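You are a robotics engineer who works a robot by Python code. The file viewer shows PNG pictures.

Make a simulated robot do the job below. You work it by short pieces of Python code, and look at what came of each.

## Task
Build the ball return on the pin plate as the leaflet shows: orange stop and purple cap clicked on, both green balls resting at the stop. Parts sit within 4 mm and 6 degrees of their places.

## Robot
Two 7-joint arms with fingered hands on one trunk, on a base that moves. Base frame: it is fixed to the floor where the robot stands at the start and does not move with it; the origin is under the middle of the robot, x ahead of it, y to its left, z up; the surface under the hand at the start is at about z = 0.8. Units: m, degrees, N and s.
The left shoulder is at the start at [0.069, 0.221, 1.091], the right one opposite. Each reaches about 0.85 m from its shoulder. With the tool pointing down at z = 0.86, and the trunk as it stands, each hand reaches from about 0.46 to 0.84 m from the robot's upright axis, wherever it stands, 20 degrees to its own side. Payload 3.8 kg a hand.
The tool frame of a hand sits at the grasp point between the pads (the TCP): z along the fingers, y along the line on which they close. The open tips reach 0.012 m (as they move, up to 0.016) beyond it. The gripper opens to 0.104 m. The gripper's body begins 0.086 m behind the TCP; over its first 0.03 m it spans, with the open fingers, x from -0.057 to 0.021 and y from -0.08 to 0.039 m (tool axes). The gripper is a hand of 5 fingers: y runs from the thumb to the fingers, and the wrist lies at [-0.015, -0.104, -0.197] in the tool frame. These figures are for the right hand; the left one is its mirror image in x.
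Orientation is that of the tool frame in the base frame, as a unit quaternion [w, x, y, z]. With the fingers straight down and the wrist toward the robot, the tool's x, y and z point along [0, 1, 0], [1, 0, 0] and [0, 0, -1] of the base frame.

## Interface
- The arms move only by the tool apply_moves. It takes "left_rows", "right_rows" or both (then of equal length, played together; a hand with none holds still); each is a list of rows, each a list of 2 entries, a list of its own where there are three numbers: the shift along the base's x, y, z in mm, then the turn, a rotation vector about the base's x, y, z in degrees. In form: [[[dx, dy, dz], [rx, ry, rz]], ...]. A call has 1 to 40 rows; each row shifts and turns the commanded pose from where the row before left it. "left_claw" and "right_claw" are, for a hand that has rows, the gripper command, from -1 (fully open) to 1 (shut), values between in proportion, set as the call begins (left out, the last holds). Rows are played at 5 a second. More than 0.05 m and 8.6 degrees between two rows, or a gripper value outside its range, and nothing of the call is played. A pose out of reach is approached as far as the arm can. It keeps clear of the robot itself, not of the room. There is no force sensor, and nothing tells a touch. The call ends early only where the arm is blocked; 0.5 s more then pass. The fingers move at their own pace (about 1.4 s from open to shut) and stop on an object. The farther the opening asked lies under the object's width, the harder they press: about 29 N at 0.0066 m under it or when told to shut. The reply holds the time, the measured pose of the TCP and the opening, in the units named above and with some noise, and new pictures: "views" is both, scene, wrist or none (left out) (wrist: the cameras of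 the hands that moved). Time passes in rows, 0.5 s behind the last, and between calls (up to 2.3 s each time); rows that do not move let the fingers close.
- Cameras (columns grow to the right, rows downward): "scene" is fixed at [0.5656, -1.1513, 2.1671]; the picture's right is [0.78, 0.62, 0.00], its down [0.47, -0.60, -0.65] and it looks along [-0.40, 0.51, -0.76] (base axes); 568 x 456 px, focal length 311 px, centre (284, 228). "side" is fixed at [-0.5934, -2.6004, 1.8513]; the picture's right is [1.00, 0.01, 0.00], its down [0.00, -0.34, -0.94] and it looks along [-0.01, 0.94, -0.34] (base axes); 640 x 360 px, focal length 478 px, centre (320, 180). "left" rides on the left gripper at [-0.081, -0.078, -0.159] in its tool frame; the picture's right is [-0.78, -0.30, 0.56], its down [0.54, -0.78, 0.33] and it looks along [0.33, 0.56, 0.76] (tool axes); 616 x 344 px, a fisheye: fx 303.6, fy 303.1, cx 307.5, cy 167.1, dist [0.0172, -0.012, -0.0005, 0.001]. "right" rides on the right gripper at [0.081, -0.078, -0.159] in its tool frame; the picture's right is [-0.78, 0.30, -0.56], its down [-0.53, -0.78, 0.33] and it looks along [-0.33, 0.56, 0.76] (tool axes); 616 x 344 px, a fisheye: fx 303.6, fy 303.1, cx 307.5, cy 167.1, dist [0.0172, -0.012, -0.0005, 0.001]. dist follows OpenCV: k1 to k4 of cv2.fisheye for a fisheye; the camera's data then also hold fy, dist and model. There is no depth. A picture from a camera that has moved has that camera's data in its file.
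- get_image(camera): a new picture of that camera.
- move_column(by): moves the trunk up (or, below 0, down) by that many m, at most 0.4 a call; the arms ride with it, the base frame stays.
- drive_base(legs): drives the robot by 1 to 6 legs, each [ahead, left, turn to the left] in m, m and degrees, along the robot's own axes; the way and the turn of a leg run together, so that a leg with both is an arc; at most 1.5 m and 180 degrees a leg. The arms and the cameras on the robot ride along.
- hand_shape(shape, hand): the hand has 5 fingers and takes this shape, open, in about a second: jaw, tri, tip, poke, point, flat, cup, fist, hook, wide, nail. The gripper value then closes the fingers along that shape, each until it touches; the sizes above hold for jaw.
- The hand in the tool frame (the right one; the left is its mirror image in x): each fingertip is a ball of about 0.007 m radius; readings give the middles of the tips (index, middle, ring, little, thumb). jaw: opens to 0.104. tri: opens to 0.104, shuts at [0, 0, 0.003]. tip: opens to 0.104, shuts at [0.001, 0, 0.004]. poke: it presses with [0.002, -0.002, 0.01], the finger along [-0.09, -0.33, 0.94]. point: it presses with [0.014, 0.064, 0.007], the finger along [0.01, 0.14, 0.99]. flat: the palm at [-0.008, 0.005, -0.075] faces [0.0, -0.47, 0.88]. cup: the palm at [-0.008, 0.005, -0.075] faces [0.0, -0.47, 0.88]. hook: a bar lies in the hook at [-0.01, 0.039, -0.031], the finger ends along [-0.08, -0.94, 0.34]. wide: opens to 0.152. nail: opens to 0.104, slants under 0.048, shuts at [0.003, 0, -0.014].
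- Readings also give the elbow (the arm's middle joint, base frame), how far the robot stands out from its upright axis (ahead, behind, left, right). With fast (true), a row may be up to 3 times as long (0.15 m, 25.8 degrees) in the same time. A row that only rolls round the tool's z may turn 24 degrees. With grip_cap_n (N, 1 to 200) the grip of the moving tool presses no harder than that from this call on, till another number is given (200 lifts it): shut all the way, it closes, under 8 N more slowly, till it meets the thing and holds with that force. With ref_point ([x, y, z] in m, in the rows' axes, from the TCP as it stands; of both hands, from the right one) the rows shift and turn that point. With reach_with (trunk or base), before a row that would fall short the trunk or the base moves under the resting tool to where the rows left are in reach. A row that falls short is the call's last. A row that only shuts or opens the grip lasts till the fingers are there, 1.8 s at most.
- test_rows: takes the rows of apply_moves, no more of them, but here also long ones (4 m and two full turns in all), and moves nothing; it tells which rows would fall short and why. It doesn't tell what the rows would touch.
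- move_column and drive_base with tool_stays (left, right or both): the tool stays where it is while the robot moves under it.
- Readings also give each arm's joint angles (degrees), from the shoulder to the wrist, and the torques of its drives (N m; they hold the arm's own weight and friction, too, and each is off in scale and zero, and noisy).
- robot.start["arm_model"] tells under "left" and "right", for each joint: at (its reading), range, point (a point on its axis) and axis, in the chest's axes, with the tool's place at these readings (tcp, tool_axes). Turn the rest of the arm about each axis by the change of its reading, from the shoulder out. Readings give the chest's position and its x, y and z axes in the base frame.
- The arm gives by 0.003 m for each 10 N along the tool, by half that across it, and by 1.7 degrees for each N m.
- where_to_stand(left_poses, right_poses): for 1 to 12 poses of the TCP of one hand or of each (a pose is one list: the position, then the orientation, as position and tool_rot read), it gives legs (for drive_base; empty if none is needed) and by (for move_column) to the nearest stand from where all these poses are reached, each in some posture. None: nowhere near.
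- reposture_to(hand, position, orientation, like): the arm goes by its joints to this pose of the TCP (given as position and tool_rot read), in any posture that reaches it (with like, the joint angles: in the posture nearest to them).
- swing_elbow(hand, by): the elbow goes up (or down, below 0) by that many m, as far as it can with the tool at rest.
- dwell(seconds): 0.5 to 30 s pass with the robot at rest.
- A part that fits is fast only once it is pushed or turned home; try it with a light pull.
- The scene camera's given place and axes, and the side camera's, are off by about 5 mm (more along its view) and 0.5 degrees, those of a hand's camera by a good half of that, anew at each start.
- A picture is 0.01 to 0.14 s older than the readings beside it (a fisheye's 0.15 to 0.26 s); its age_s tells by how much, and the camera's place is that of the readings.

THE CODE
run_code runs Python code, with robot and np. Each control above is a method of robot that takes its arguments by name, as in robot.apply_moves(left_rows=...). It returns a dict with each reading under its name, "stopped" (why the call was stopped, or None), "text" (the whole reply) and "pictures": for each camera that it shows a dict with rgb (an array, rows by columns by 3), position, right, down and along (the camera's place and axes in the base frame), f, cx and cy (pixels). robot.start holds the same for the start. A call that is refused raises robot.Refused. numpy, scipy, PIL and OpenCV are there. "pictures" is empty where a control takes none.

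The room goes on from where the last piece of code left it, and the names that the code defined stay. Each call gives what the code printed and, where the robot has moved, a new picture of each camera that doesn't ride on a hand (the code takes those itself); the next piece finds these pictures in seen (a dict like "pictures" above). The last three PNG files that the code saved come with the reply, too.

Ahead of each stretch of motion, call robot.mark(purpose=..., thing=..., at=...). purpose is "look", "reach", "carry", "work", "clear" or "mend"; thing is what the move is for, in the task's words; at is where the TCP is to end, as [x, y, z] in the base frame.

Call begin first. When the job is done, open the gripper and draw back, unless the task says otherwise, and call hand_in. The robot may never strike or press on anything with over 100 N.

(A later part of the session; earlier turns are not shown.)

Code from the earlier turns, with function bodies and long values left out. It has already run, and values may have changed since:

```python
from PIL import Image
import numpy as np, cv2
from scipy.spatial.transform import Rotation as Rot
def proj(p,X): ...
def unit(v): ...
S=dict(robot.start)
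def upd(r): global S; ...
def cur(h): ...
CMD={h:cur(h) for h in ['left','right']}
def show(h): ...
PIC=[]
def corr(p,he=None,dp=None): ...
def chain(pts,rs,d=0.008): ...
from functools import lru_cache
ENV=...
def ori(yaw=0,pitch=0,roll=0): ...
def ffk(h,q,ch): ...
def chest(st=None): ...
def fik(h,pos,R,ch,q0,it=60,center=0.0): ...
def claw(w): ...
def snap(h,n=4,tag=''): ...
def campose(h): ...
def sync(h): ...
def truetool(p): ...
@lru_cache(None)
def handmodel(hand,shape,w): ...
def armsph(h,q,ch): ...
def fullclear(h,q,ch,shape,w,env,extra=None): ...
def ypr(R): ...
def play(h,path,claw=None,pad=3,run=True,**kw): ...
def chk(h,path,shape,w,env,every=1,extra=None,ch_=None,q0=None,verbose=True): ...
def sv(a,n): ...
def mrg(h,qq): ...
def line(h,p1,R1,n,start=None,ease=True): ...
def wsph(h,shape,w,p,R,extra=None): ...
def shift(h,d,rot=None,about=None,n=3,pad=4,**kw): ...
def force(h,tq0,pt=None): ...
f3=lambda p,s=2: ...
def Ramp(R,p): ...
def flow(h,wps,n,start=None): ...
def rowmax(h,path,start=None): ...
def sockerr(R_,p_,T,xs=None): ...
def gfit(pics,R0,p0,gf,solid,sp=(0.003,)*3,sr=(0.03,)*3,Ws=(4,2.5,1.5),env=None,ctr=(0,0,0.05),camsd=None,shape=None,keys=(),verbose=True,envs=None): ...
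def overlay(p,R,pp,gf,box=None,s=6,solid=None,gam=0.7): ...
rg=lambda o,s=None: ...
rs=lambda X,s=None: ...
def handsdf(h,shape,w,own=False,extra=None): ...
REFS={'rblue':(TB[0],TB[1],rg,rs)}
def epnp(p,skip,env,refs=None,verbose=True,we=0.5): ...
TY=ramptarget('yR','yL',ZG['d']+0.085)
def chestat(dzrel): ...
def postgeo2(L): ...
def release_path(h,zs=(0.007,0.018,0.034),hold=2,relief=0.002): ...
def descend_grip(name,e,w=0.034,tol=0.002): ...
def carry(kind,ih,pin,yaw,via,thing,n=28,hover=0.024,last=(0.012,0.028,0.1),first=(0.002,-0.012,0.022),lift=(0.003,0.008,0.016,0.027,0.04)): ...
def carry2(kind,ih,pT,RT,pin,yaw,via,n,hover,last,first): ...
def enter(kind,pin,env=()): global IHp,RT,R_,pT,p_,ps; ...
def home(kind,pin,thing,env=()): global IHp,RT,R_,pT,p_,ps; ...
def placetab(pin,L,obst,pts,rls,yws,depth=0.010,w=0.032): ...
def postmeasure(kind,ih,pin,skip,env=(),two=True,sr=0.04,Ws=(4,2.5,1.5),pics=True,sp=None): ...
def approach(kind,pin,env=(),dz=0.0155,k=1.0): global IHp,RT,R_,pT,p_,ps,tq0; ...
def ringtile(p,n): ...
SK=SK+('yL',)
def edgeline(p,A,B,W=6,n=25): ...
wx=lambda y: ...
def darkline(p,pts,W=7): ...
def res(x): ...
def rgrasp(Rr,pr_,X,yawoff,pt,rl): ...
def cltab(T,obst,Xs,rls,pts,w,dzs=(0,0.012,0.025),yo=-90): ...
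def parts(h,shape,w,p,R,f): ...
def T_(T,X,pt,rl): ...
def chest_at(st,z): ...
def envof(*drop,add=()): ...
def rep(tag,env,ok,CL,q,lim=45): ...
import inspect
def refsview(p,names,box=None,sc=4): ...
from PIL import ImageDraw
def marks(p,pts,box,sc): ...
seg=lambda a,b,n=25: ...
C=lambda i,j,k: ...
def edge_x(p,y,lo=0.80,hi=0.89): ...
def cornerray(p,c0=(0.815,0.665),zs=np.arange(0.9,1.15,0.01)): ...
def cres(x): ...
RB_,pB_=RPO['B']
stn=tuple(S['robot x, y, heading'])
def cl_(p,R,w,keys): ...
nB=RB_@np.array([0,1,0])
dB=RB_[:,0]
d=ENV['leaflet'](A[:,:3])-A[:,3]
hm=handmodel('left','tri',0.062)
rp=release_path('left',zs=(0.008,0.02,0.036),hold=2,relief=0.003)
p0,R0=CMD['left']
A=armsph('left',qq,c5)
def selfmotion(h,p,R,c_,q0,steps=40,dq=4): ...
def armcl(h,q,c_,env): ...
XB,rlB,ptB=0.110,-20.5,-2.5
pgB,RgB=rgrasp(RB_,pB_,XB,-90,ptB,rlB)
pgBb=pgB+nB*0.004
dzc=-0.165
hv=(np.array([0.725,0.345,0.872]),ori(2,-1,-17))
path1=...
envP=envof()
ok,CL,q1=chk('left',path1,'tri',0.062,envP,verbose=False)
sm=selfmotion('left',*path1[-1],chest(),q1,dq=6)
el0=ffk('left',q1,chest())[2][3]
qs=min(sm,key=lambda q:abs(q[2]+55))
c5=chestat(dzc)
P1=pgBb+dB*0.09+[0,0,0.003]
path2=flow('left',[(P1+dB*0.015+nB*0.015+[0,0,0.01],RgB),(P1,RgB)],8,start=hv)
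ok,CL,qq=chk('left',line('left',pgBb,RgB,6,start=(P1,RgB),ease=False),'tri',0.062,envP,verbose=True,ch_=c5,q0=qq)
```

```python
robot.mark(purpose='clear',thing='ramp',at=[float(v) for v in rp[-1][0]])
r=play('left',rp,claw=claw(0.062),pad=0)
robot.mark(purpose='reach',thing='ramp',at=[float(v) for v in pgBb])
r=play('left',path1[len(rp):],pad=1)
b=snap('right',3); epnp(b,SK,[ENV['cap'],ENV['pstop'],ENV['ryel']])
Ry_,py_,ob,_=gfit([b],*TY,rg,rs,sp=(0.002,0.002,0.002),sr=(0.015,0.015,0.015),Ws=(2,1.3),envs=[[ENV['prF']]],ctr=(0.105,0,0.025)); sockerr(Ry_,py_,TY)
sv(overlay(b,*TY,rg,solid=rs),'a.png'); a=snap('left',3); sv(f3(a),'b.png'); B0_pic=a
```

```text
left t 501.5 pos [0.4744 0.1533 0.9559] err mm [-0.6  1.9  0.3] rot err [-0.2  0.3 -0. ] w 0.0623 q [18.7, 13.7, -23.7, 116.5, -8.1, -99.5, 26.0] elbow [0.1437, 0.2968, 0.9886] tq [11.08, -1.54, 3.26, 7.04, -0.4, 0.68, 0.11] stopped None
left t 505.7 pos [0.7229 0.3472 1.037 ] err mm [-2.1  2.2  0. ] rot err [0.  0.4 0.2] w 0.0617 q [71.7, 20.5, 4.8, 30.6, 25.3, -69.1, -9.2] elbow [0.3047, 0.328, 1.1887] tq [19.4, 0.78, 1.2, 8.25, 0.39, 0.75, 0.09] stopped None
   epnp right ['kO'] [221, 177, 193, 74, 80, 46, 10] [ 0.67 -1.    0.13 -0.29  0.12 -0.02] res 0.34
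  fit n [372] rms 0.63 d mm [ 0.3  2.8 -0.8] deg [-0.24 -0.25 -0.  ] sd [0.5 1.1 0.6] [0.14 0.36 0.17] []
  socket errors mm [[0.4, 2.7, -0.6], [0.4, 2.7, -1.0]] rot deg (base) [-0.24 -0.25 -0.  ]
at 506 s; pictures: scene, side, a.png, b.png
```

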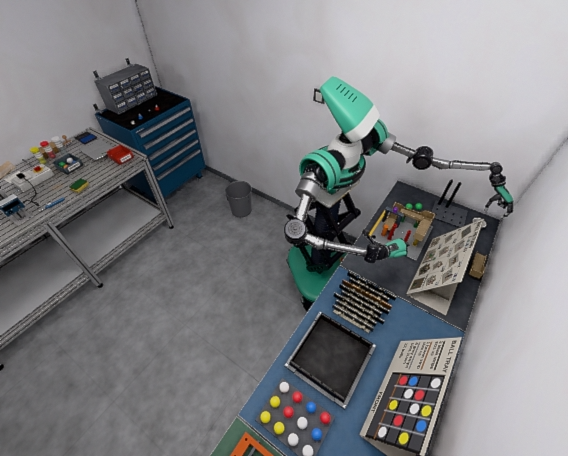

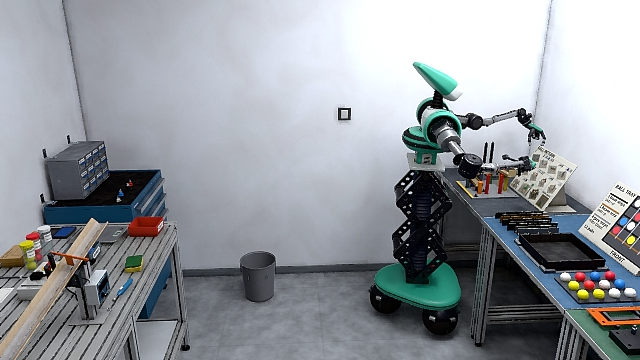

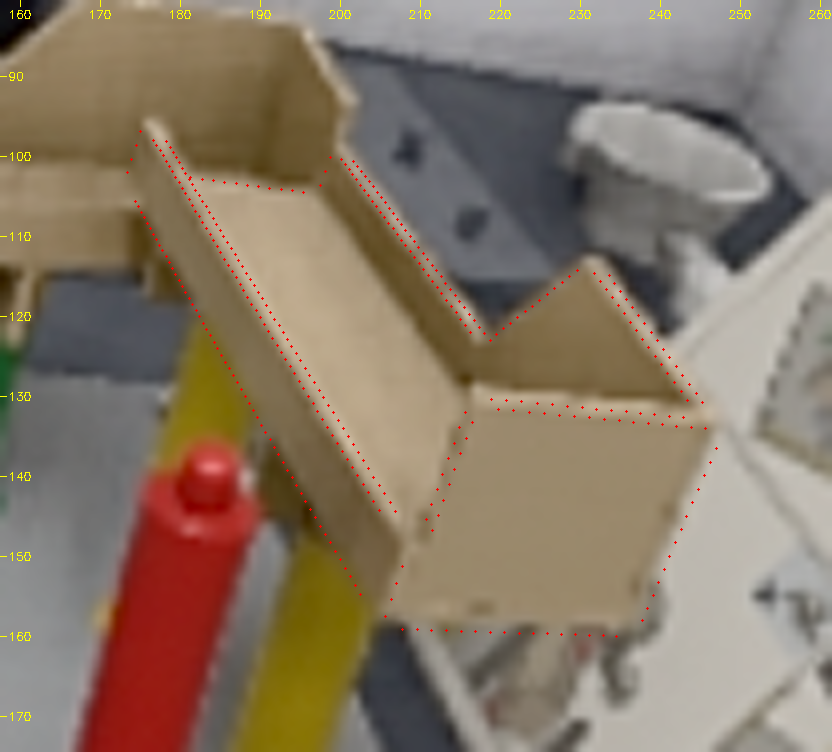

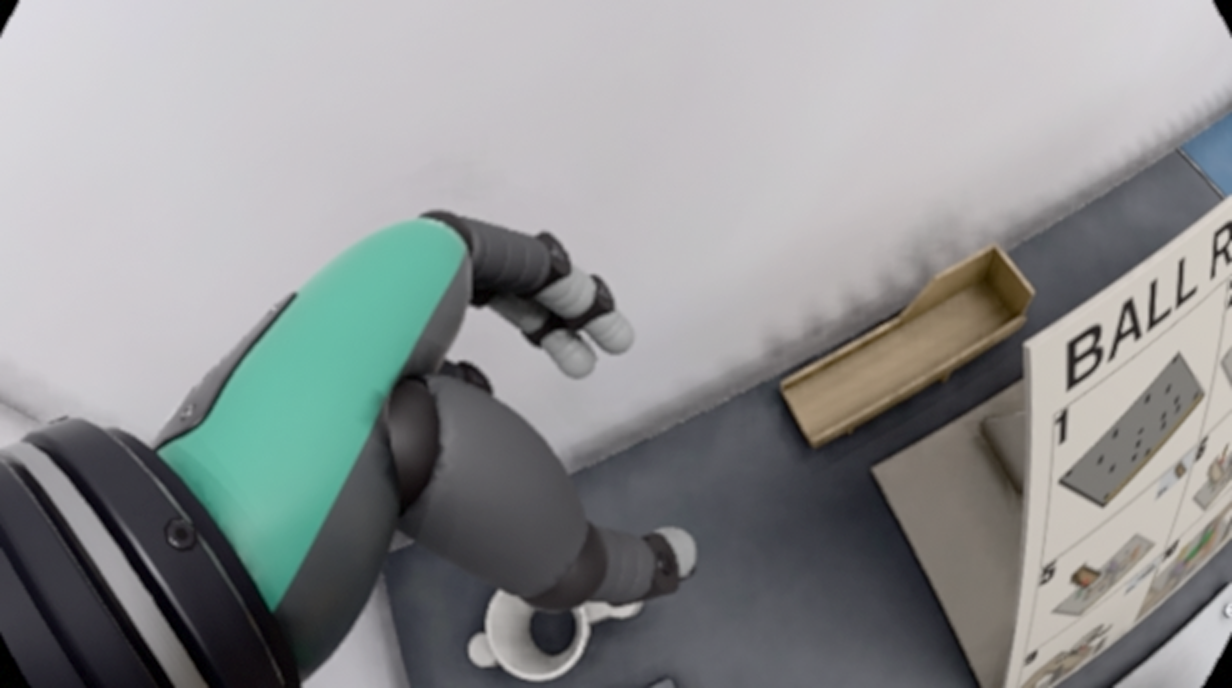

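```python
REFS['ryel']=(TY[0],TY[1],rg,rs)
r=upd(robot.swing_elbow(hand='left',by=0.03)); print(r['stopped']); show('left')
pl,Rl=campose('left'); qq=np.array(S['left_joint angles'],float)
for k in np.linspace(0,1,4)[1:]:
    ok,CL,qq=chk('left',[(pl+[0,0,dzc*k],Rl)],'tri',0.062,envP,verbose=False,ch_=chestat(dzc*k),q0=qq); rep('col',envP,ok,CL,qq,lim=80)
```

```text
None
left t 507.4 pos [0.7232 0.347  1.0374] err mm [-1.8  2.   0.4] rot err [0.2 0.2 0.1] w 0.0617 q [79.9, 7.5, 58.3, 30.3, -25.3, -68.8, -23.9] elbow [0.316, 0.2843, 1.2137] tq [19.23, 0.78, -2.07, 4.86, 0.58, 0.73, 0.1] stopped None
col True [ 80.   4.  59.  41. -24. -74. -27.] m26 {'wallB': 52}
col True [ 80.   0.  58.  49. -23. -78. -29.] m23 {'wallB': 52, 'cap': 77, 'leaflet': 76}
col True [ 82.  -3.  58.  58. -22. -82. -30.] m20 {'wallB': 52, 'funnel': 60, 'funarm': 65, 'rampB': 78, 'bench': 56, 'bridge': 26, 'cap': 23, 'rblue': 33, 'rgreen': 33, 'leaflet': 62, 'ryel': 52}
at 507 s; pictures: scene, side
```

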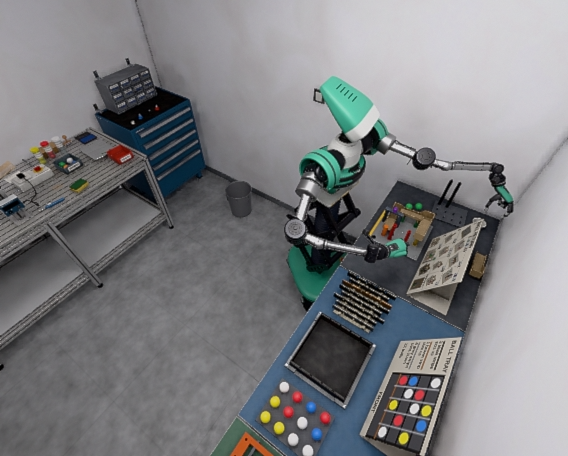

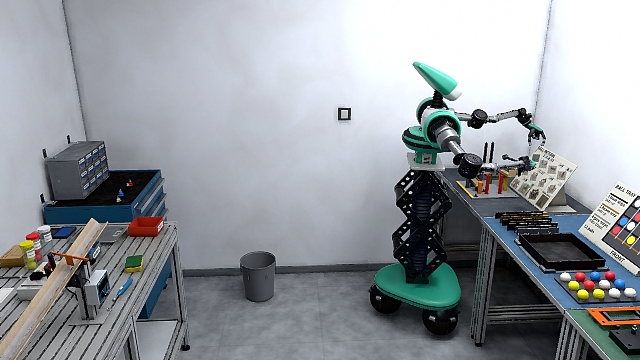

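```python
q0=np.array(S['left_joint angles'],float); c_=chest()
pT_,RT_=hv[0]-[0,0,dzc],hv[1]
o=fik('left',pT_,RT_,c_,qs); q1=o[0]; print(o)
for k in np.linspace(0,1,9):
    q=q0+(q1-q0)*k; p,R,_,_=ffk('left',q,c_); cl=fullclear('left',q,c_,'tri',0.062,envP)
    print(q.round(),p.round(3),np.round(ypr(R)),{kk:int(v*1000) for kk,v in zip(envP,cl) if v<0.09})
```

```text
(array([ 79.2995,  34.3725, -56.0215,  30.0807,  78.7367, -57.5114,   0.0307]), True)
[ 80.   8.  58.  30. -25. -69. -24.] [0.724 0.348 1.038] [  2.  -1. -17.] {'wallB': 51}
[ 80.  11.  44.  30. -12. -67. -21.] [0.742 0.363 1.079] [  4.   4. -15.] {'wallB': 36}
[ 80.  14.  30.  30.   1. -66. -18.] [0.754 0.366 1.112] [  4.   8. -14.] {'wallB': 26}
[ 80.  18.  15.  30.  14. -65. -15.] [0.761 0.362 1.133] [  3.  11. -14.] {'wallB': 20}
[ 80.  21.   1.  30.  27. -63. -12.] [0.764 0.352 1.139] [  1.  12. -13.] {'wallB': 18}
[ 80.  24. -13.  30.  40. -62.  -9.] [0.762 0.343 1.131] [  0.  11. -13.] {'wallB': 20}
[ 79.  28. -27.  30.  53. -60.  -6.] [0.755 0.336 1.11 ] [ -0.   8. -14.] {'wallB': 26}
[ 79.  31. -42.  30.  66. -59.  -3.] [0.743 0.336 1.077] [  0.   4. -15.] {'wallB': 35}
[ 79.  34. -56.  30.  79. -58.   0.] [0.725 0.345 1.037] [  2.  -1. -17.] {'wallB': 51}
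at 507 s; pictures: none, as the robot has not moved
```

```python
for d,j3 in (([0,0,0],-40),([-0.02,0,0],-45),([-0.02,0,0],-56),([-0.035,0,0],-45),([-0.02,0.01,-0.01],-45)):
    pt_=pT_+d; o=fik('left',pt_,RT_,c_,qs); q1=min(selfmotion('left',pt_,RT_,c_,o[0],dq=3),key=lambda q:abs(q[2]-j3))
    CL=np.array([fullclear('left',q0+(q1-q0)*k,c_,'tri',0.062,envP) for k in np.linspace(0,1,13)])
    qq=q1
    for k in np.linspace(0,1,4)[1:]: ok,CL2,qq=chk('left',[(pt_+[0,0,dzc*k],RT_)],'tri',0.062,envP,verbose=False,ch_=chestat(dzc*k),q0=qq)
    ok,CL3,qq=chk('left',line('left',P1,RgB,5,start=(pt_+[0,0,dzc],RT_))+line('left',pgBb,RgB,5,start=(P1,RgB)),'tri',0.062,envP,verbose=False,ch_=chestat(dzc),q0=qq)
    print(d,j3,q1.round(),{kk:int(v*1000) for kk,v in zip(envP,CL.min(0)) if v<0.09},{kk:int(v*1000) for kk,v in zip(envP,CL2.min(0)) if v<0.05},{kk:int(v*1000) for kk,v in zip(envP,CL3.min(0)) if v<0.05})
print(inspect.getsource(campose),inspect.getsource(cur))
```

```text
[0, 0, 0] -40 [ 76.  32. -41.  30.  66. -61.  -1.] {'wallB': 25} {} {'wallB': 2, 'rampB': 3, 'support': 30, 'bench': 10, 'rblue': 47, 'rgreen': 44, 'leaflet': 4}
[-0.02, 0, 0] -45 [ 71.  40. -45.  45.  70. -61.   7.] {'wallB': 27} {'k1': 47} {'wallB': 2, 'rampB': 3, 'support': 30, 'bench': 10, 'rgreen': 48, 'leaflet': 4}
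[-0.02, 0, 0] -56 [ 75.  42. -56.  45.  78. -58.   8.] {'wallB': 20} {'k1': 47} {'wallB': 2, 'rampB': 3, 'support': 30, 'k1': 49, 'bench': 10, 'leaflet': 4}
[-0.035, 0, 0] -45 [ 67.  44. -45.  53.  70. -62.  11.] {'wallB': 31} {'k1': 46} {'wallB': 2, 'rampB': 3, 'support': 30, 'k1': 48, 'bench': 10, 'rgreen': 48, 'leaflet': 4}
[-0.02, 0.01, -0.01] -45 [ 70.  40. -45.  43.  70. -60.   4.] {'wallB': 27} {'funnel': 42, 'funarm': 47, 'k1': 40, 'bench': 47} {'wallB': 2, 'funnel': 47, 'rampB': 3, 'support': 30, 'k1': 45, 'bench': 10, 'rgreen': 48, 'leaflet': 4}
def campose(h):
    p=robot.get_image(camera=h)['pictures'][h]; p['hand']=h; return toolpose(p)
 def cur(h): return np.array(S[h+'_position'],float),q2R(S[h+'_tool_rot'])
at 507 s; pictures: none, as the robot has not moved
```

```python
pt_=pT_+[-0.008,0,0]; o=fik('left',pt_,RT_,c_,qs); q1=min(selfmotion('left',pt_,RT_,c_,o[0],dq=3),key=lambda q:abs(q[2]+44))
x_,y_,z_,w_=Rot.from_matrix(RT_).as_quat()
robot.mark(purpose='mend',thing='ramp',at=[float(v) for v in pt_])
r=upd(robot.reposture_to(hand='left',position=[float(v) for v in pt_],orientation=[float(w_),float(x_),float(y_),float(z_)],like=[float(v) for v in q1])); print(r['stopped']); sync('left'); show('left')
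pl,Rl=CMD['left']; qq=np.array(S['left_joint angles'],float); good=qq[2]<-30
for k in np.linspace(0,1,4)[1:]:
    ok,CL,qq=chk('left',[(pl+[0,0,dzc*k],Rl)],'tri',0.062,envP,verbose=False,ch_=chestat(dzc*k),q0=qq); rep('col',envP,ok,CL,qq,lim=70); good&=ok and CL.min()>0.04
if good:
    robot.mark(purpose='reach',thing='ramp',at=[float(v) for v in pgBb])
    r=upd(robot.move_column(by=dzc,tool_stays='right')); print(r['stopped'],S['chest position']); sync('left'); sync('right'); show('left'); show('right')
    a=snap('left',3); sv(f3(a),'b.png'); B1_pic=a
```

```text
None
left t 510.6 pos [0.7175 0.3449 1.036 ] err mm [ 0.  -0.  -0.6] rot err [0.1 0.2 0. ] w 0.0617 q [73.4, 35.4, -42.4, 37.3, 67.3, -61.5, 2.7] elbow [0.2885, 0.3775, 1.2003] tq [18.74, 0.98, 5.39, 5.2, 0.25, 0.86, 0.0] stopped None
col True [ 72.  40. -42.  46.  67. -63.   7.] m44 {'wallB': 59}
col True [ 72.  43. -40.  54.  67. -64.  10.] m51 {'wallB': 59}
col True [ 71.  48. -39.  62.  68. -64.  14.] m50 {'wallB': 59, 'funnel': 59, 'funarm': 65, 'k1': 49, 'k2': 67, 'bench': 57, 'leaflet': 63}
None [0.0238, 0.0256, 1.0903]
left t 513.8 pos [0.7163 0.3441 0.8729] err mm [ 0.2 -0.8 -0.9] rot err [ 0.2 -0.1  0. ] w 0.0617 q [64.8, 38.0, -16.3, 63.6, 51.5, -74.3, 9.0] elbow [0.2978, 0.3976, 0.9615] tq [15.7, 4.41, 5.15, 6.35, 0.32, 0.99, -0.01] stopped None
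right t 513.8 pos [ 0.4411 -0.1502  1.0187] err mm [0.5 0.3 0.3] rot err [ 0.  -0.1  0. ] w 0.0195 q [60.0, 75.8, -35.4, 119.3, 127.9, -48.4, -27.9] elbow [0.0987, -0.4831, 1.0453] tq [11.33, 3.47, 6.66, -0.15, 0.67, 1.13, -0.37] stopped None
at 514 s; pictures: scene, side, b.png
```

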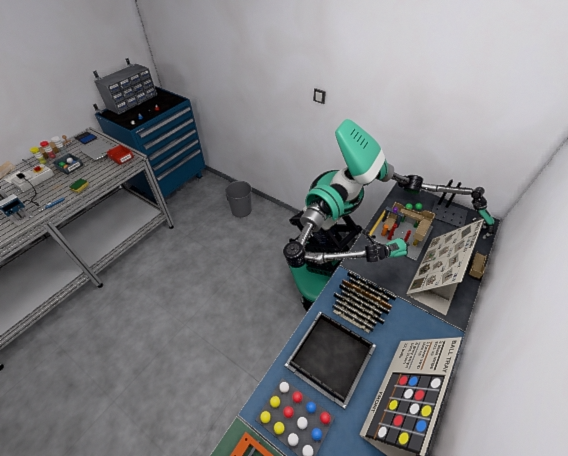

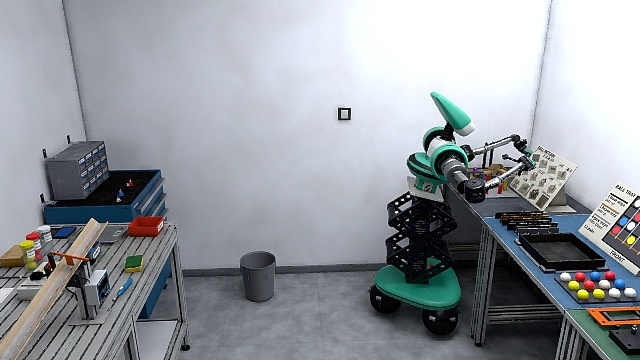

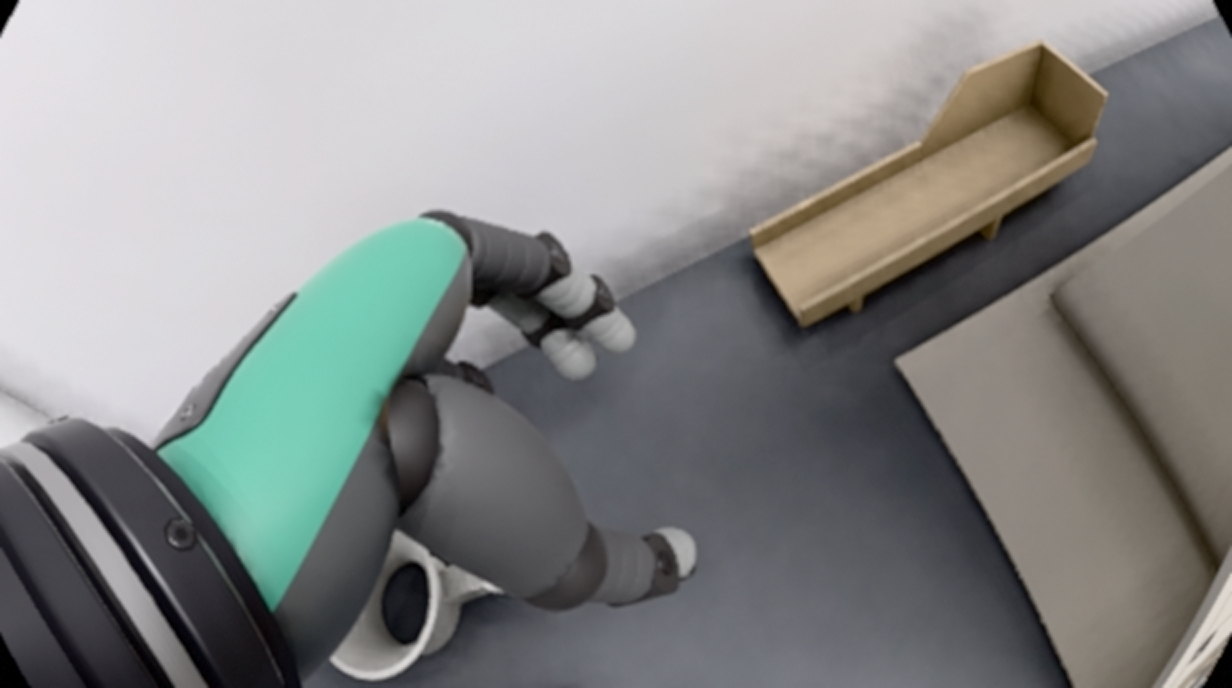

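```python
hsd=handsdf('left','tri',0.062,True)
RB2,pB2,ob,_=gfit([a],RB_,pB_,rg,rs,sp=(0.004,0.004,0.0015),sr=(0.003,0.003,0.03),Ws=(4,2.5,1.5),envs=[[hsd]],ctr=(0.085,0,0.025))
print(pB2,np.degrees(np.arctan2(RB2[1,0],RB2[0,0]))); sv(overlay(a,RB2,pB2,rg,solid=rs),'a.png')
print([(y,round(float(edge_x(a,y))-(0.845-0.0775*y),4)) for y in (-0.05,0.0,0.28,0.3,0.32)])
dB=RB2[:,0]; nB=RB2[:,1]; pgB,RgB=rgrasp(RB2,pB2,XB,-90,ptB,rlB); pgBb=pgB+nB*0.004; P1=pgBb+dB*0.09+[0,0,0.003]+nB*0.003
path2=flow('left',[(P1+dB*0.015+nB*0.015+[0,0,0.01],RgB),(P1,RgB)],8)
for j3 in (None,-35,-50):
    q_=np.array(S['left_joint angles'],float)
    if j3: q_=min(selfmotion('left',*CMD['left'],chest(),q_,dq=3),key=lambda q:abs(q[2]-j3))
    print('elbow',ffk('left',q_,chest())[2][3],armcl('left',q_,chest(),{k:ENV[k] for k in ('k1','k2','wallL','rblue','rgreen')}))
    ok,CL,qq=chk('left',path2+line('left',pgBb,RgB,6,start=(P1,RgB),ease=False),'tri',0.062,envP,verbose=False,q0=q_); rep(str(j3),envP,ok,CL,qq)
```

```text
fit n [369] rms 0.39 d mm [-0.2  0.6  1.1] deg [ 0.04 -0.02  0.19] sd [0.2 0.1 0.3] [0.15 0.15 0.1 ] []
[0.794  0.0959 0.801 ] 94.08579475285136
[(-0.05, -0.0019), (0.0, -0.0015), (0.28, -0.0003), (0.3, -0.0008), (0.32, -0.0007)]
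elbow [0.2999 0.3968 0.9601] {'k1': 63, 'k2': 75, 'wallL': 122, 'rblue': 71, 'rgreen': 73}
None True [ 77.  18. -25.  39.  42. -62.  15.] m36 {'wallB': 3, 'rampB': 1, 'support': 31, 'bench': 12, 'rblue': 25, 'rgreen': 22, 'leaflet': 2}
elbow [0.2907 0.4267 0.9893] {'k1': 48, 'k2': 66, 'wallL': 96, 'rblue': 113, 'rgreen': 115}
-35 True [ 80.  23. -42.  39.  57. -58.  19.] m36 {'wallB': 3, 'rampB': 1, 'support': 31, 'bench': 12, 'rblue': 40, 'rgreen': 37, 'leaflet': 2}
elbow [0.2872 0.441  1.0145] {'k1': 46, 'k2': 65, 'wallL': 85, 'rblue': 139, 'rgreen': 143}
-50 True [ 84.  26. -56.  39.  68. -54.  21.] m36 {'wallB': 3, 'rampB': 1, 'support': 31, 'bench': 12, 'leaflet': 2}
at 514 s; pictures: a.png
```

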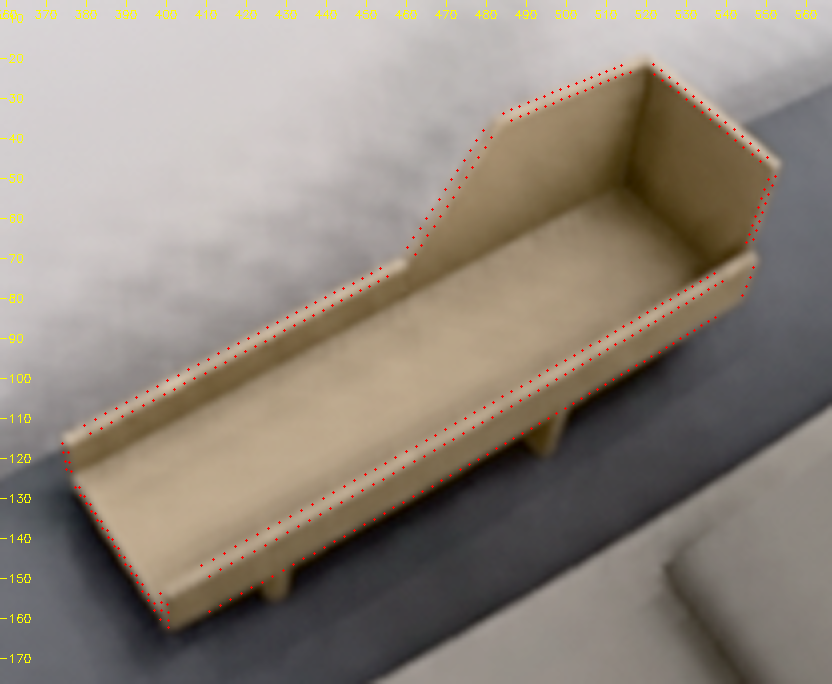

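```python
ENV['rampB']=Ramp(RB2,pB2)
r=play('left',path2,pad=3)
a=snap('left',3); B2_pic=a
RB3,pB3,ob,_=gfit([a],RB2,pB2,rg,rs,sp=(0.003,0.003,0.0015),sr=(0.003,0.003,0.01),Ws=(3,2,1.4),envs=[[hsd]],ctr=(0.12,0,0.025))
pT,RT=truetool(a)[:2]; tips=np.array(S['left_fingertips'])@RT.T+pT; print(((tips-pB3)@RB3*1000).round(1))
sv(f3(a),'b.png'); sv(overlay(a,RB3,pB3,rg,solid=rs),'a.png')
ok,CL,qq=chk('left',line('left',pgBb,RgB,6,ease=False),'tri',0.062,envP,verbose=True)
```

```text
left t 516.4 pos [0.7708 0.2988 0.8301] err mm [-3.   2.6 -0.9] rot err [ 0.2 -0.9  0.4] w 0.0601 q [75.5, 25.8, -20.1, 38.6, 47.5, -62.9, 5.2] elbow [0.3395, 0.3368, 0.9855] tq [19.89, 0.23, 3.69, 8.47, 0.42, 2.62, 0.08] stopped None
  fit n [380] rms 0.27 d mm [-0.2  1.6 -0.9] deg [-0.28 -0.05 -0.09] sd [0.1 0.1 0.3] [0.19 0.15 0.08] []
[[192.4 -28.4  28.7]
 [209.6 -25.8  22.7]
 [245.   14.8  74. ]
 [257.9  16.1  76. ]
 [201.2  47.8  28.5]]
0 True [ 77.  24. -21.  36.  47. -63.   5.] [0.7754 0.2813 0.8305] {'wallB': 5, 'rampB': 2, 'bench': 14, 'leaflet': 8}
1 True [ 77.  23. -22.  37.  46. -63.   7.] [0.777  0.2664 0.8299] {'wallB': 5, 'rampB': 1, 'bench': 14, 'leaflet': 2}
2 True [ 77.  22. -22.  37.  45. -62.   9.] [0.7786 0.2514 0.8294] {'wallB': 4, 'rampB': 2, 'bench': 13, 'leaflet': 2}
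3 True [ 77.  20. -23.  38.  44. -62.  11.] [0.7801 0.2365 0.8289] {'wallB': 4, 'rampB': 2, 'bench': 13, 'rblue': 30, 'rgreen': 28, 'leaflet': 3}
4 True [ 77.  19. -24.  38.  43. -62.  12.] [0.7817 0.2216 0.8284] {'wallB': 4, 'rampB': 3, 'bench': 12, 'rblue': 28, 'rgreen': 26, 'leaflet': 3}
5 True [ 78.  18. -24.  37.  42. -61.  14.] [0.7833 0.2067 0.8279] {'wallB': 3, 'rampB': 3, 'bench': 12, 'rblue': 27, 'rgreen': 23, 'leaflet': 4}
at 516 s; pictures: scene, side, b.png, a.png
```

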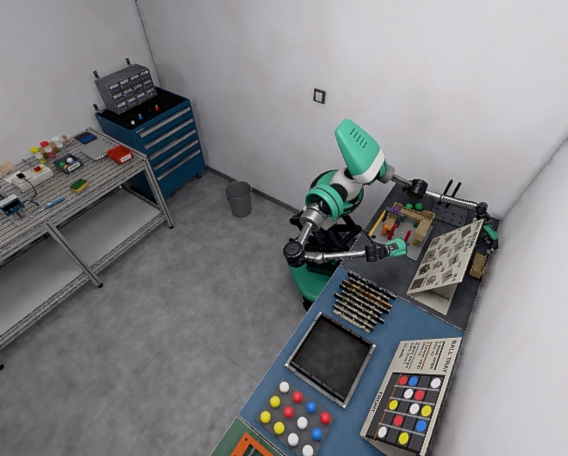

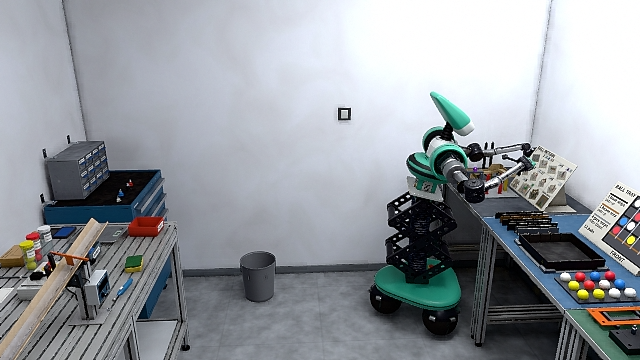

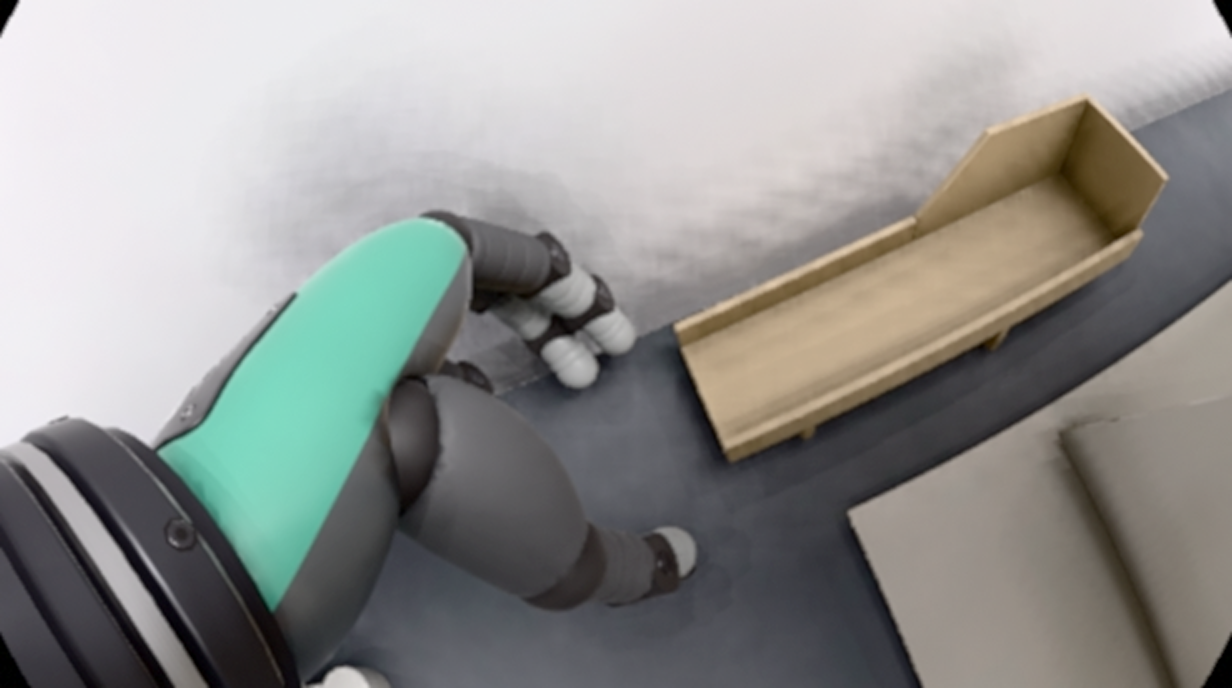

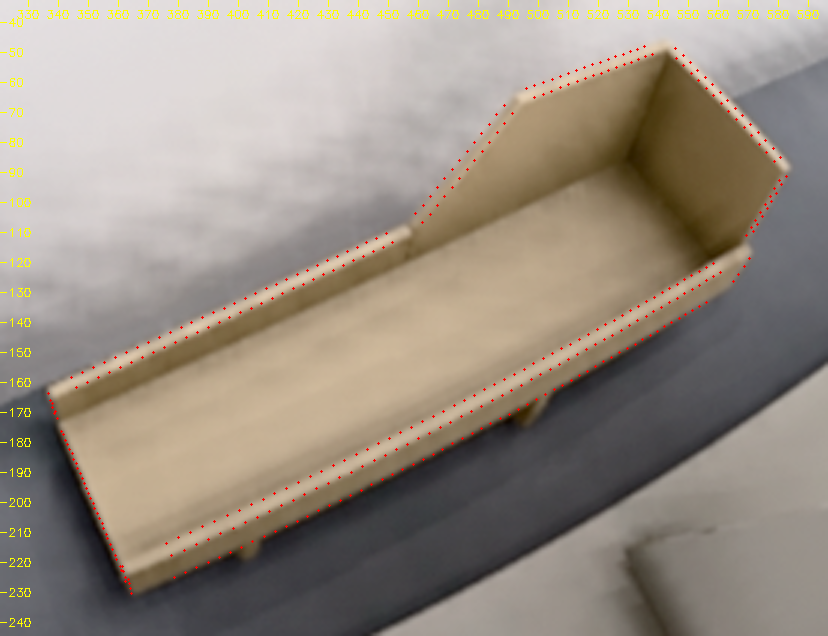

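```python
tqc=np.array(S['left_joint torques']); qc=np.array(S['left_joint angles']); tipc=np.array(S['left_fingertips']); posc=(pT.copy(),RT.copy())
robot.mark(purpose='mend',thing='ramp',at=[float(v) for v in CMD['left'][0]+nB*0.008])
r=shift('left',nB*0.008,n=2,pad=3)
print('force that was on',-force('left',tqc)); print(tipc.round(4).tolist()); print(S['left_fingertips'])
a=snap('left',3); B3_pic=a; pT,RT=truetool(a)[:2]; print(posc[0],ypr(posc[1]),pT,ypr(RT)); sv(f3(a),'b.png')
```

```text
left t 517.8 pos [0.7643 0.2955 0.8292] err mm [-1.6 -0.1 -1.8] rot err [ 0.2  0.1 -0. ] w 0.0621 q [73.8, 26.7, -20.0, 42.2, 47.6, -65.0, 6.6] elbow [0.3365, 0.341, 0.9763] tq [18.83, 2.12, 3.72, 7.41, 0.39, 0.78, -0.05] stopped None
force that was on [-10.5   1.7   1.9]
[[-0.0096, 0.0371, 0.0037], [0.0086, 0.0349, 0.0035], [0.025, -0.0069, -0.0559], [0.0365, -0.0081, -0.0622], [0.0003, -0.039, 0.0027]]
[[-0.0096, 0.0371, 0.0037], [0.0076, 0.0388, 0.0036], [0.025, -0.0069, -0.0559], [0.0365, -0.0081, -0.0622], [0.0003, -0.039, 0.0027]]
[0.7708 0.2987 0.8299] [  4.6022  -1.6505 -20.3998] [0.7657 0.2944 0.8272] [  3.916   -2.579  -20.3406]
at 518 s; pictures: scene, side, b.png
```

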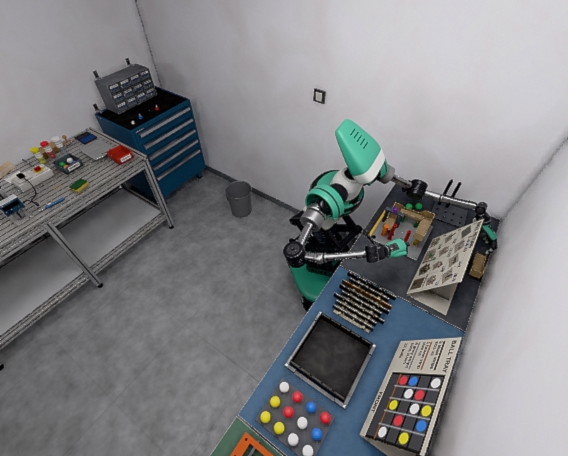

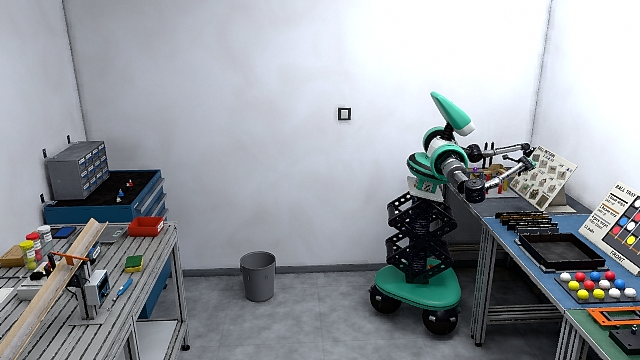

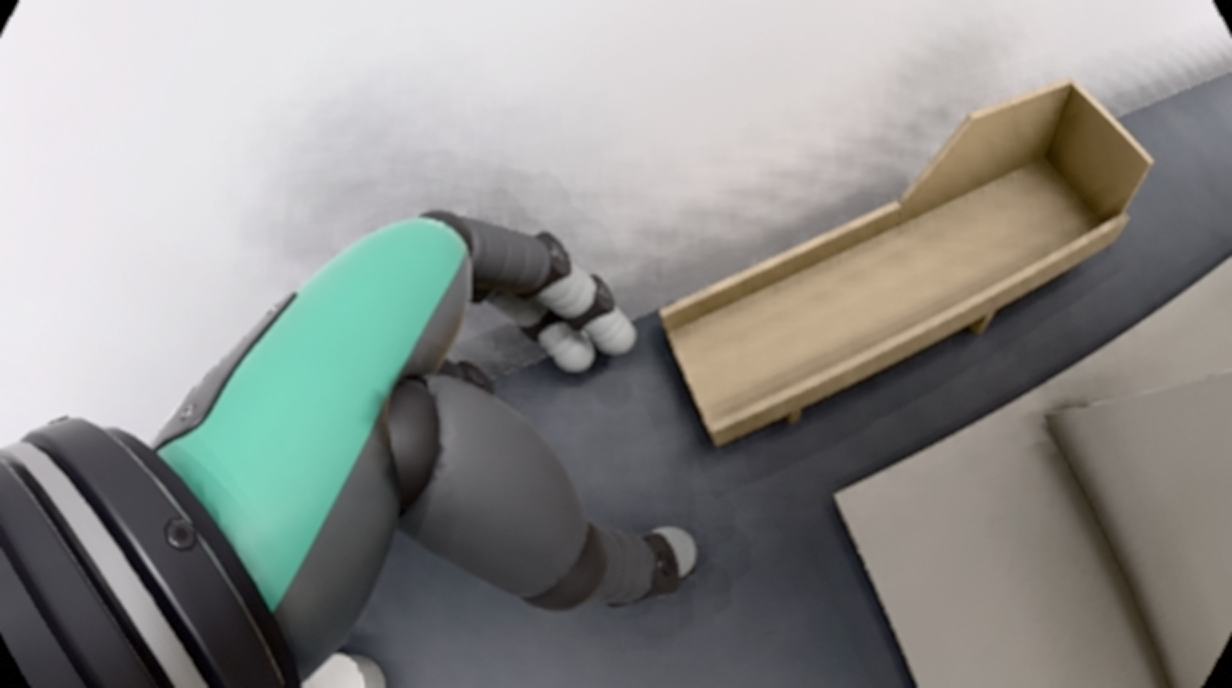

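```python
_hm_old=handmodel
@lru_cache(None)
def handmodel(hand,shape,w):
    o=_hm_old('right',shape,w); h=w/2+0.007; s=(0.059-h)/0.037; add=[]
    add+=chain([(0.013,0.025,-0.077),(0.0095,0.056-0.002*s,-0.046),(0.007,0.059-0.018*s,-0.016)],[0.011,0.009,0.008])
    if shape!='tip': add+=chain([(-0.008,0.027,-0.077),(-0.009,0.065-0.002*s,-0.048),(-0.010,0.063-0.018*s,-0.017)],[0.011,0.009,0.008])
    o=np.vstack([o,np.array(add)])
    if hand=='left': o[:,0]*=-1
    return o
A=wsph('left','tri',0.062,*posc); g=(ENV['wallB'](A[:,:3])-A[:,3]).min(); print('model gap at the touch',g*1000)
_wb=ENV['wallB']; offW=-0.0025-g; ENV['wallB']=lambda X:_wb(X)+offW; print(offW)
ENV['rampB']=Ramp(RB3,pB3); dB=RB3[:,0]; nB=RB3[:,1]; qn=np.array(S['left_joint angles'],float); envP=envof()
hm=handmodel('left','tri',0.08); 
for X,rl in ((0.11,-20.5),(0.115,-20.5),(0.16,-28),(0.16,-22)):
  for pt in (-8,-6,-4,0,4):
    for w in (0.08,0.09,0.10):
      pg,Rg=rgrasp(RB3,pB3,X,-90,pt,rl)
      b=np.mean([-min((ENV['wallB'](A[:,:3])-A[:,3]).min() for A in [wsph('left','tri',w,pg,Rg)]), w/2-0.0247]); 
      pth=[(pg+nB*b+dB*t,Rg) for t in np.linspace(0.2-X,0,6)]
      ok,CL,qq=chk('left',pth,'tri',w,envP,verbose=False); m=dict(zip(envP,(CL.min(0)*1000).round().astype(int).tolist()))
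      if m['wallB']>=1.5 and w<0.095: print(X,rl,pt,w,'b %.1f'%(b*1000),ok,{k:v for k,v in m.items() if v<25})
```

```text
model gap at the touch -8.68664527446772
0.00618664527446772
0.11 -20.5 -6 0.09 b 18.2 True {'wallB': 2, 'rampB': 3, 'bench': 7, 'rblue': 24, 'rgreen': 22, 'leaflet': 1}
0.11 -20.5 -4 0.09 b 17.5 True {'wallB': 2, 'rampB': 4, 'bench': 8, 'rblue': 15, 'rgreen': 15, 'leaflet': -4}
0.11 -20.5 0 0.09 b 16.0 True {'wallB': 4, 'rampB': 6, 'support': 19, 'bench': 12, 'rblue': 3, 'rgreen': 5, 'leaflet': -12}
0.11 -20.5 4 0.08 b 11.7 True {'wallB': 3, 'rampB': 5, 'support': 14, 'bench': 13, 'rblue': -3, 'rgreen': 0, 'leaflet': -16}
0.11 -20.5 4 0.09 b 14.3 True {'wallB': 6, 'rampB': 7, 'support': 14, 'bench': 13, 'rblue': -3, 'rgreen': -1, 'leaflet': -19}
0.115 -20.5 -6 0.09 b 18.2 True {'wallB': 2, 'rampB': 3, 'bench': 6, 'rblue': 24, 'rgreen': 22, 'leaflet': 1}
0.115 -20.5 -4 0.09 b 17.5 True {'wallB': 2, 'rampB': 4, 'bench': 8, 'rblue': 16, 'rgreen': 15, 'leaflet': -4}
0.115 -20.5 0 0.09 b 16.0 True {'wallB': 4, 'rampB': 6, 'support': 23, 'bench': 12, 'rblue': 4, 'rgreen': 6, 'leaflet': -12}
0.115 -20.5 4 0.08 b 11.7 True {'wallB': 3, 'rampB': 5, 'support': 19, 'bench': 13, 'rblue': -1, 'rgreen': 1, 'leaflet': -17}
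0.115 -20.5 4 0.09 b 14.3 True {'wallB': 6, 'rampB': 7, 'support': 18, 'bench': 13, 'rblue': -2, 'rgreen': 1, 'leaflet': -19}
0.16 -28 -6 0.09 b 18.1 True {'wallB': 2, 'rampB': 3, 'bench': 2, 'leaflet': 11}
0.16 -28 -4 0.09 b 17.5 True {'wallB': 3, 'rampB': 4, 'bench': 4, 'leaflet': 7}
0.16 -28 0 0.08 b 13.5 True {'wallB': 2, 'rampB': 3, 'bench': 8, 'rblue': 18, 'rgreen': 19, 'leaflet': 4}
0.16 -28 0 0.09 b 16.1 True {'wallB': 4, 'rampB': 6, 'bench': 8, 'rblue': 17, 'rgreen': 19, 'leaflet': 3}
0.16 -28 4 0.08 b 12.0 True {'wallB': 3, 'rampB': 5, 'bench': 10, 'rblue': 13, 'rgreen': 15, 'leaflet': 1}
0.16 -28 4 0.09 b 14.6 True {'wallB': 6, 'rampB': 7, 'bench': 10, 'rblue': 13, 'rgreen': 15, 'leaflet': 0}
0.16 -22 -6 0.09 b 18.3 True {'wallB': 2, 'rampB': 3, 'bench': 3, 'leaflet': 3}
0.16 -22 -4 0.09 b 17.6 True {'wallB': 3, 'rampB': 4, 'bench': 5, 'leaflet': -2}
0.16 -22 0 0.08 b 13.5 True {'wallB': 2, 'rampB': 3, 'bench': 9, 'rblue': 18, 'rgreen': 19, 'leaflet': -8}
0.16 -22 0 0.09 b 16.1 True {'wallB': 4, 'rampB': 6, 'bench': 9, 'rblue': 17, 'rgreen': 19, 'leaflet': -10}
0.16 -22 4 0.08 b 11.9 True {'wallB': 3, 'rampB': 5, 'bench': 10, 'rblue': 13, 'rgreen': 16, 'leaflet': -15}
0.16 -22 4 0.09 b 14.5 True {'wallB': 6, 'rampB': 7, 'bench': 10, 'rblue': 14, 'rgreen': 16, 'leaflet': -17}
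at 518 s; pictures: none, as the robot has not moved
```

```python
b=snap('right',3); epnp(b,SK,[ENV['cap'],ENV['pstop']]); LF0=b
def circles(p,A,box,sc,col=(255,0,0)):
    x0,y0,x1,y1=box; im=Image.fromarray((255*(p['rgb']/255.)**0.7).astype(np.uint8)).crop(box).resize(((x1-x0)*sc,(y1-y0)*sc),Image.BICUBIC); d=ImageDraw.Draw(im); c=corr(p)
    for s in A:
        v=unit(s[:3]-c['position']); e1=unit(np.cross(v,[0,0,1])); e2=np.cross(v,e1); t=np.linspace(0,6.28,24)[:,None]
        for u,v_ in proj(c,s[:3]+s[3]*(np.cos(t)*e1+np.sin(t)*e2)): d.ellipse([(u+.5-x0)*sc-1,(v_+.5-y0)*sc-1,(u+.5-x0)*sc+1,(v_+.5-y0)*sc+1],fill=col)
    return np.array(im)
hm=handmodel('left','tri',0.062); ic=np.where((hm[:,0]<-0.08)&(hm[:,2]<-0.15))[0]; A=wsph('left','tri',0.062,pT,RT)[ic]; print(hm[ic],proj(corr(b),A[:,:3]))
sv(circles(b,A,(230,10,370,120),7),'a.png'); sv(f3(b),'b.png')
cands=[]
for i,p in enumerate(PIC):
    if p.get('hand')=='left' and i+1<len(PIC) and PIC[i+1].get('hand')=='right' and PIC[i+1]['t']==p['t']:
        uv=proj(corr(PIC[i+1]),p['position'][None])[0]; d=np.linalg.norm(p['position']-PIC[i+1]['position']); v=(p['position']-PIC[i+1]['position'])@PIC[i+1]['along']
        if 30<uv[0]<380 and 30<uv[1]<320 and v>0: cands.append((round(d,3),i,uv.round().tolist()))
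print(sorted(cands)[:12])
```

```text
epnp right ['kO'] [219, 177, 193, 74, 80, 47, 11, 271] [ 0.78 -0.25 -0.11 -0.35  0.07  0.08] res 0.38
[[-0.0837 -0.0824 -0.1651  0.022 ]
 [-0.0877 -0.0891 -0.1742  0.022 ]] [[300.0559  69.7021]
 [300.1293  64.8802]]
[(np.float64(0.306), 249, [210.0, 32.0]), (np.float64(0.306), 251, [210.0, 32.0]), (np.float64(0.306), 253, [210.0, 32.0]), (np.float64(0.31), 261, [207.0, 37.0]), (np.float64(0.31), 263, [204.0, 45.0]), (np.float64(0.342), 210, [131.0, 40.0]), (np.float64(0.344), 226, [148.0, 79.0]), (np.float64(0.344), 228, [148.0, 79.0]), (np.float64(0.344), 230, [150.0, 77.0]), (np.float64(0.348), 212, [132.0, 44.0]), (np.float64(0.349), 232, [149.0, 82.0]), (np.float64(0.351), 214, [130.0, 49.0])]
at 518 s; pictures: a.png, b.png
```

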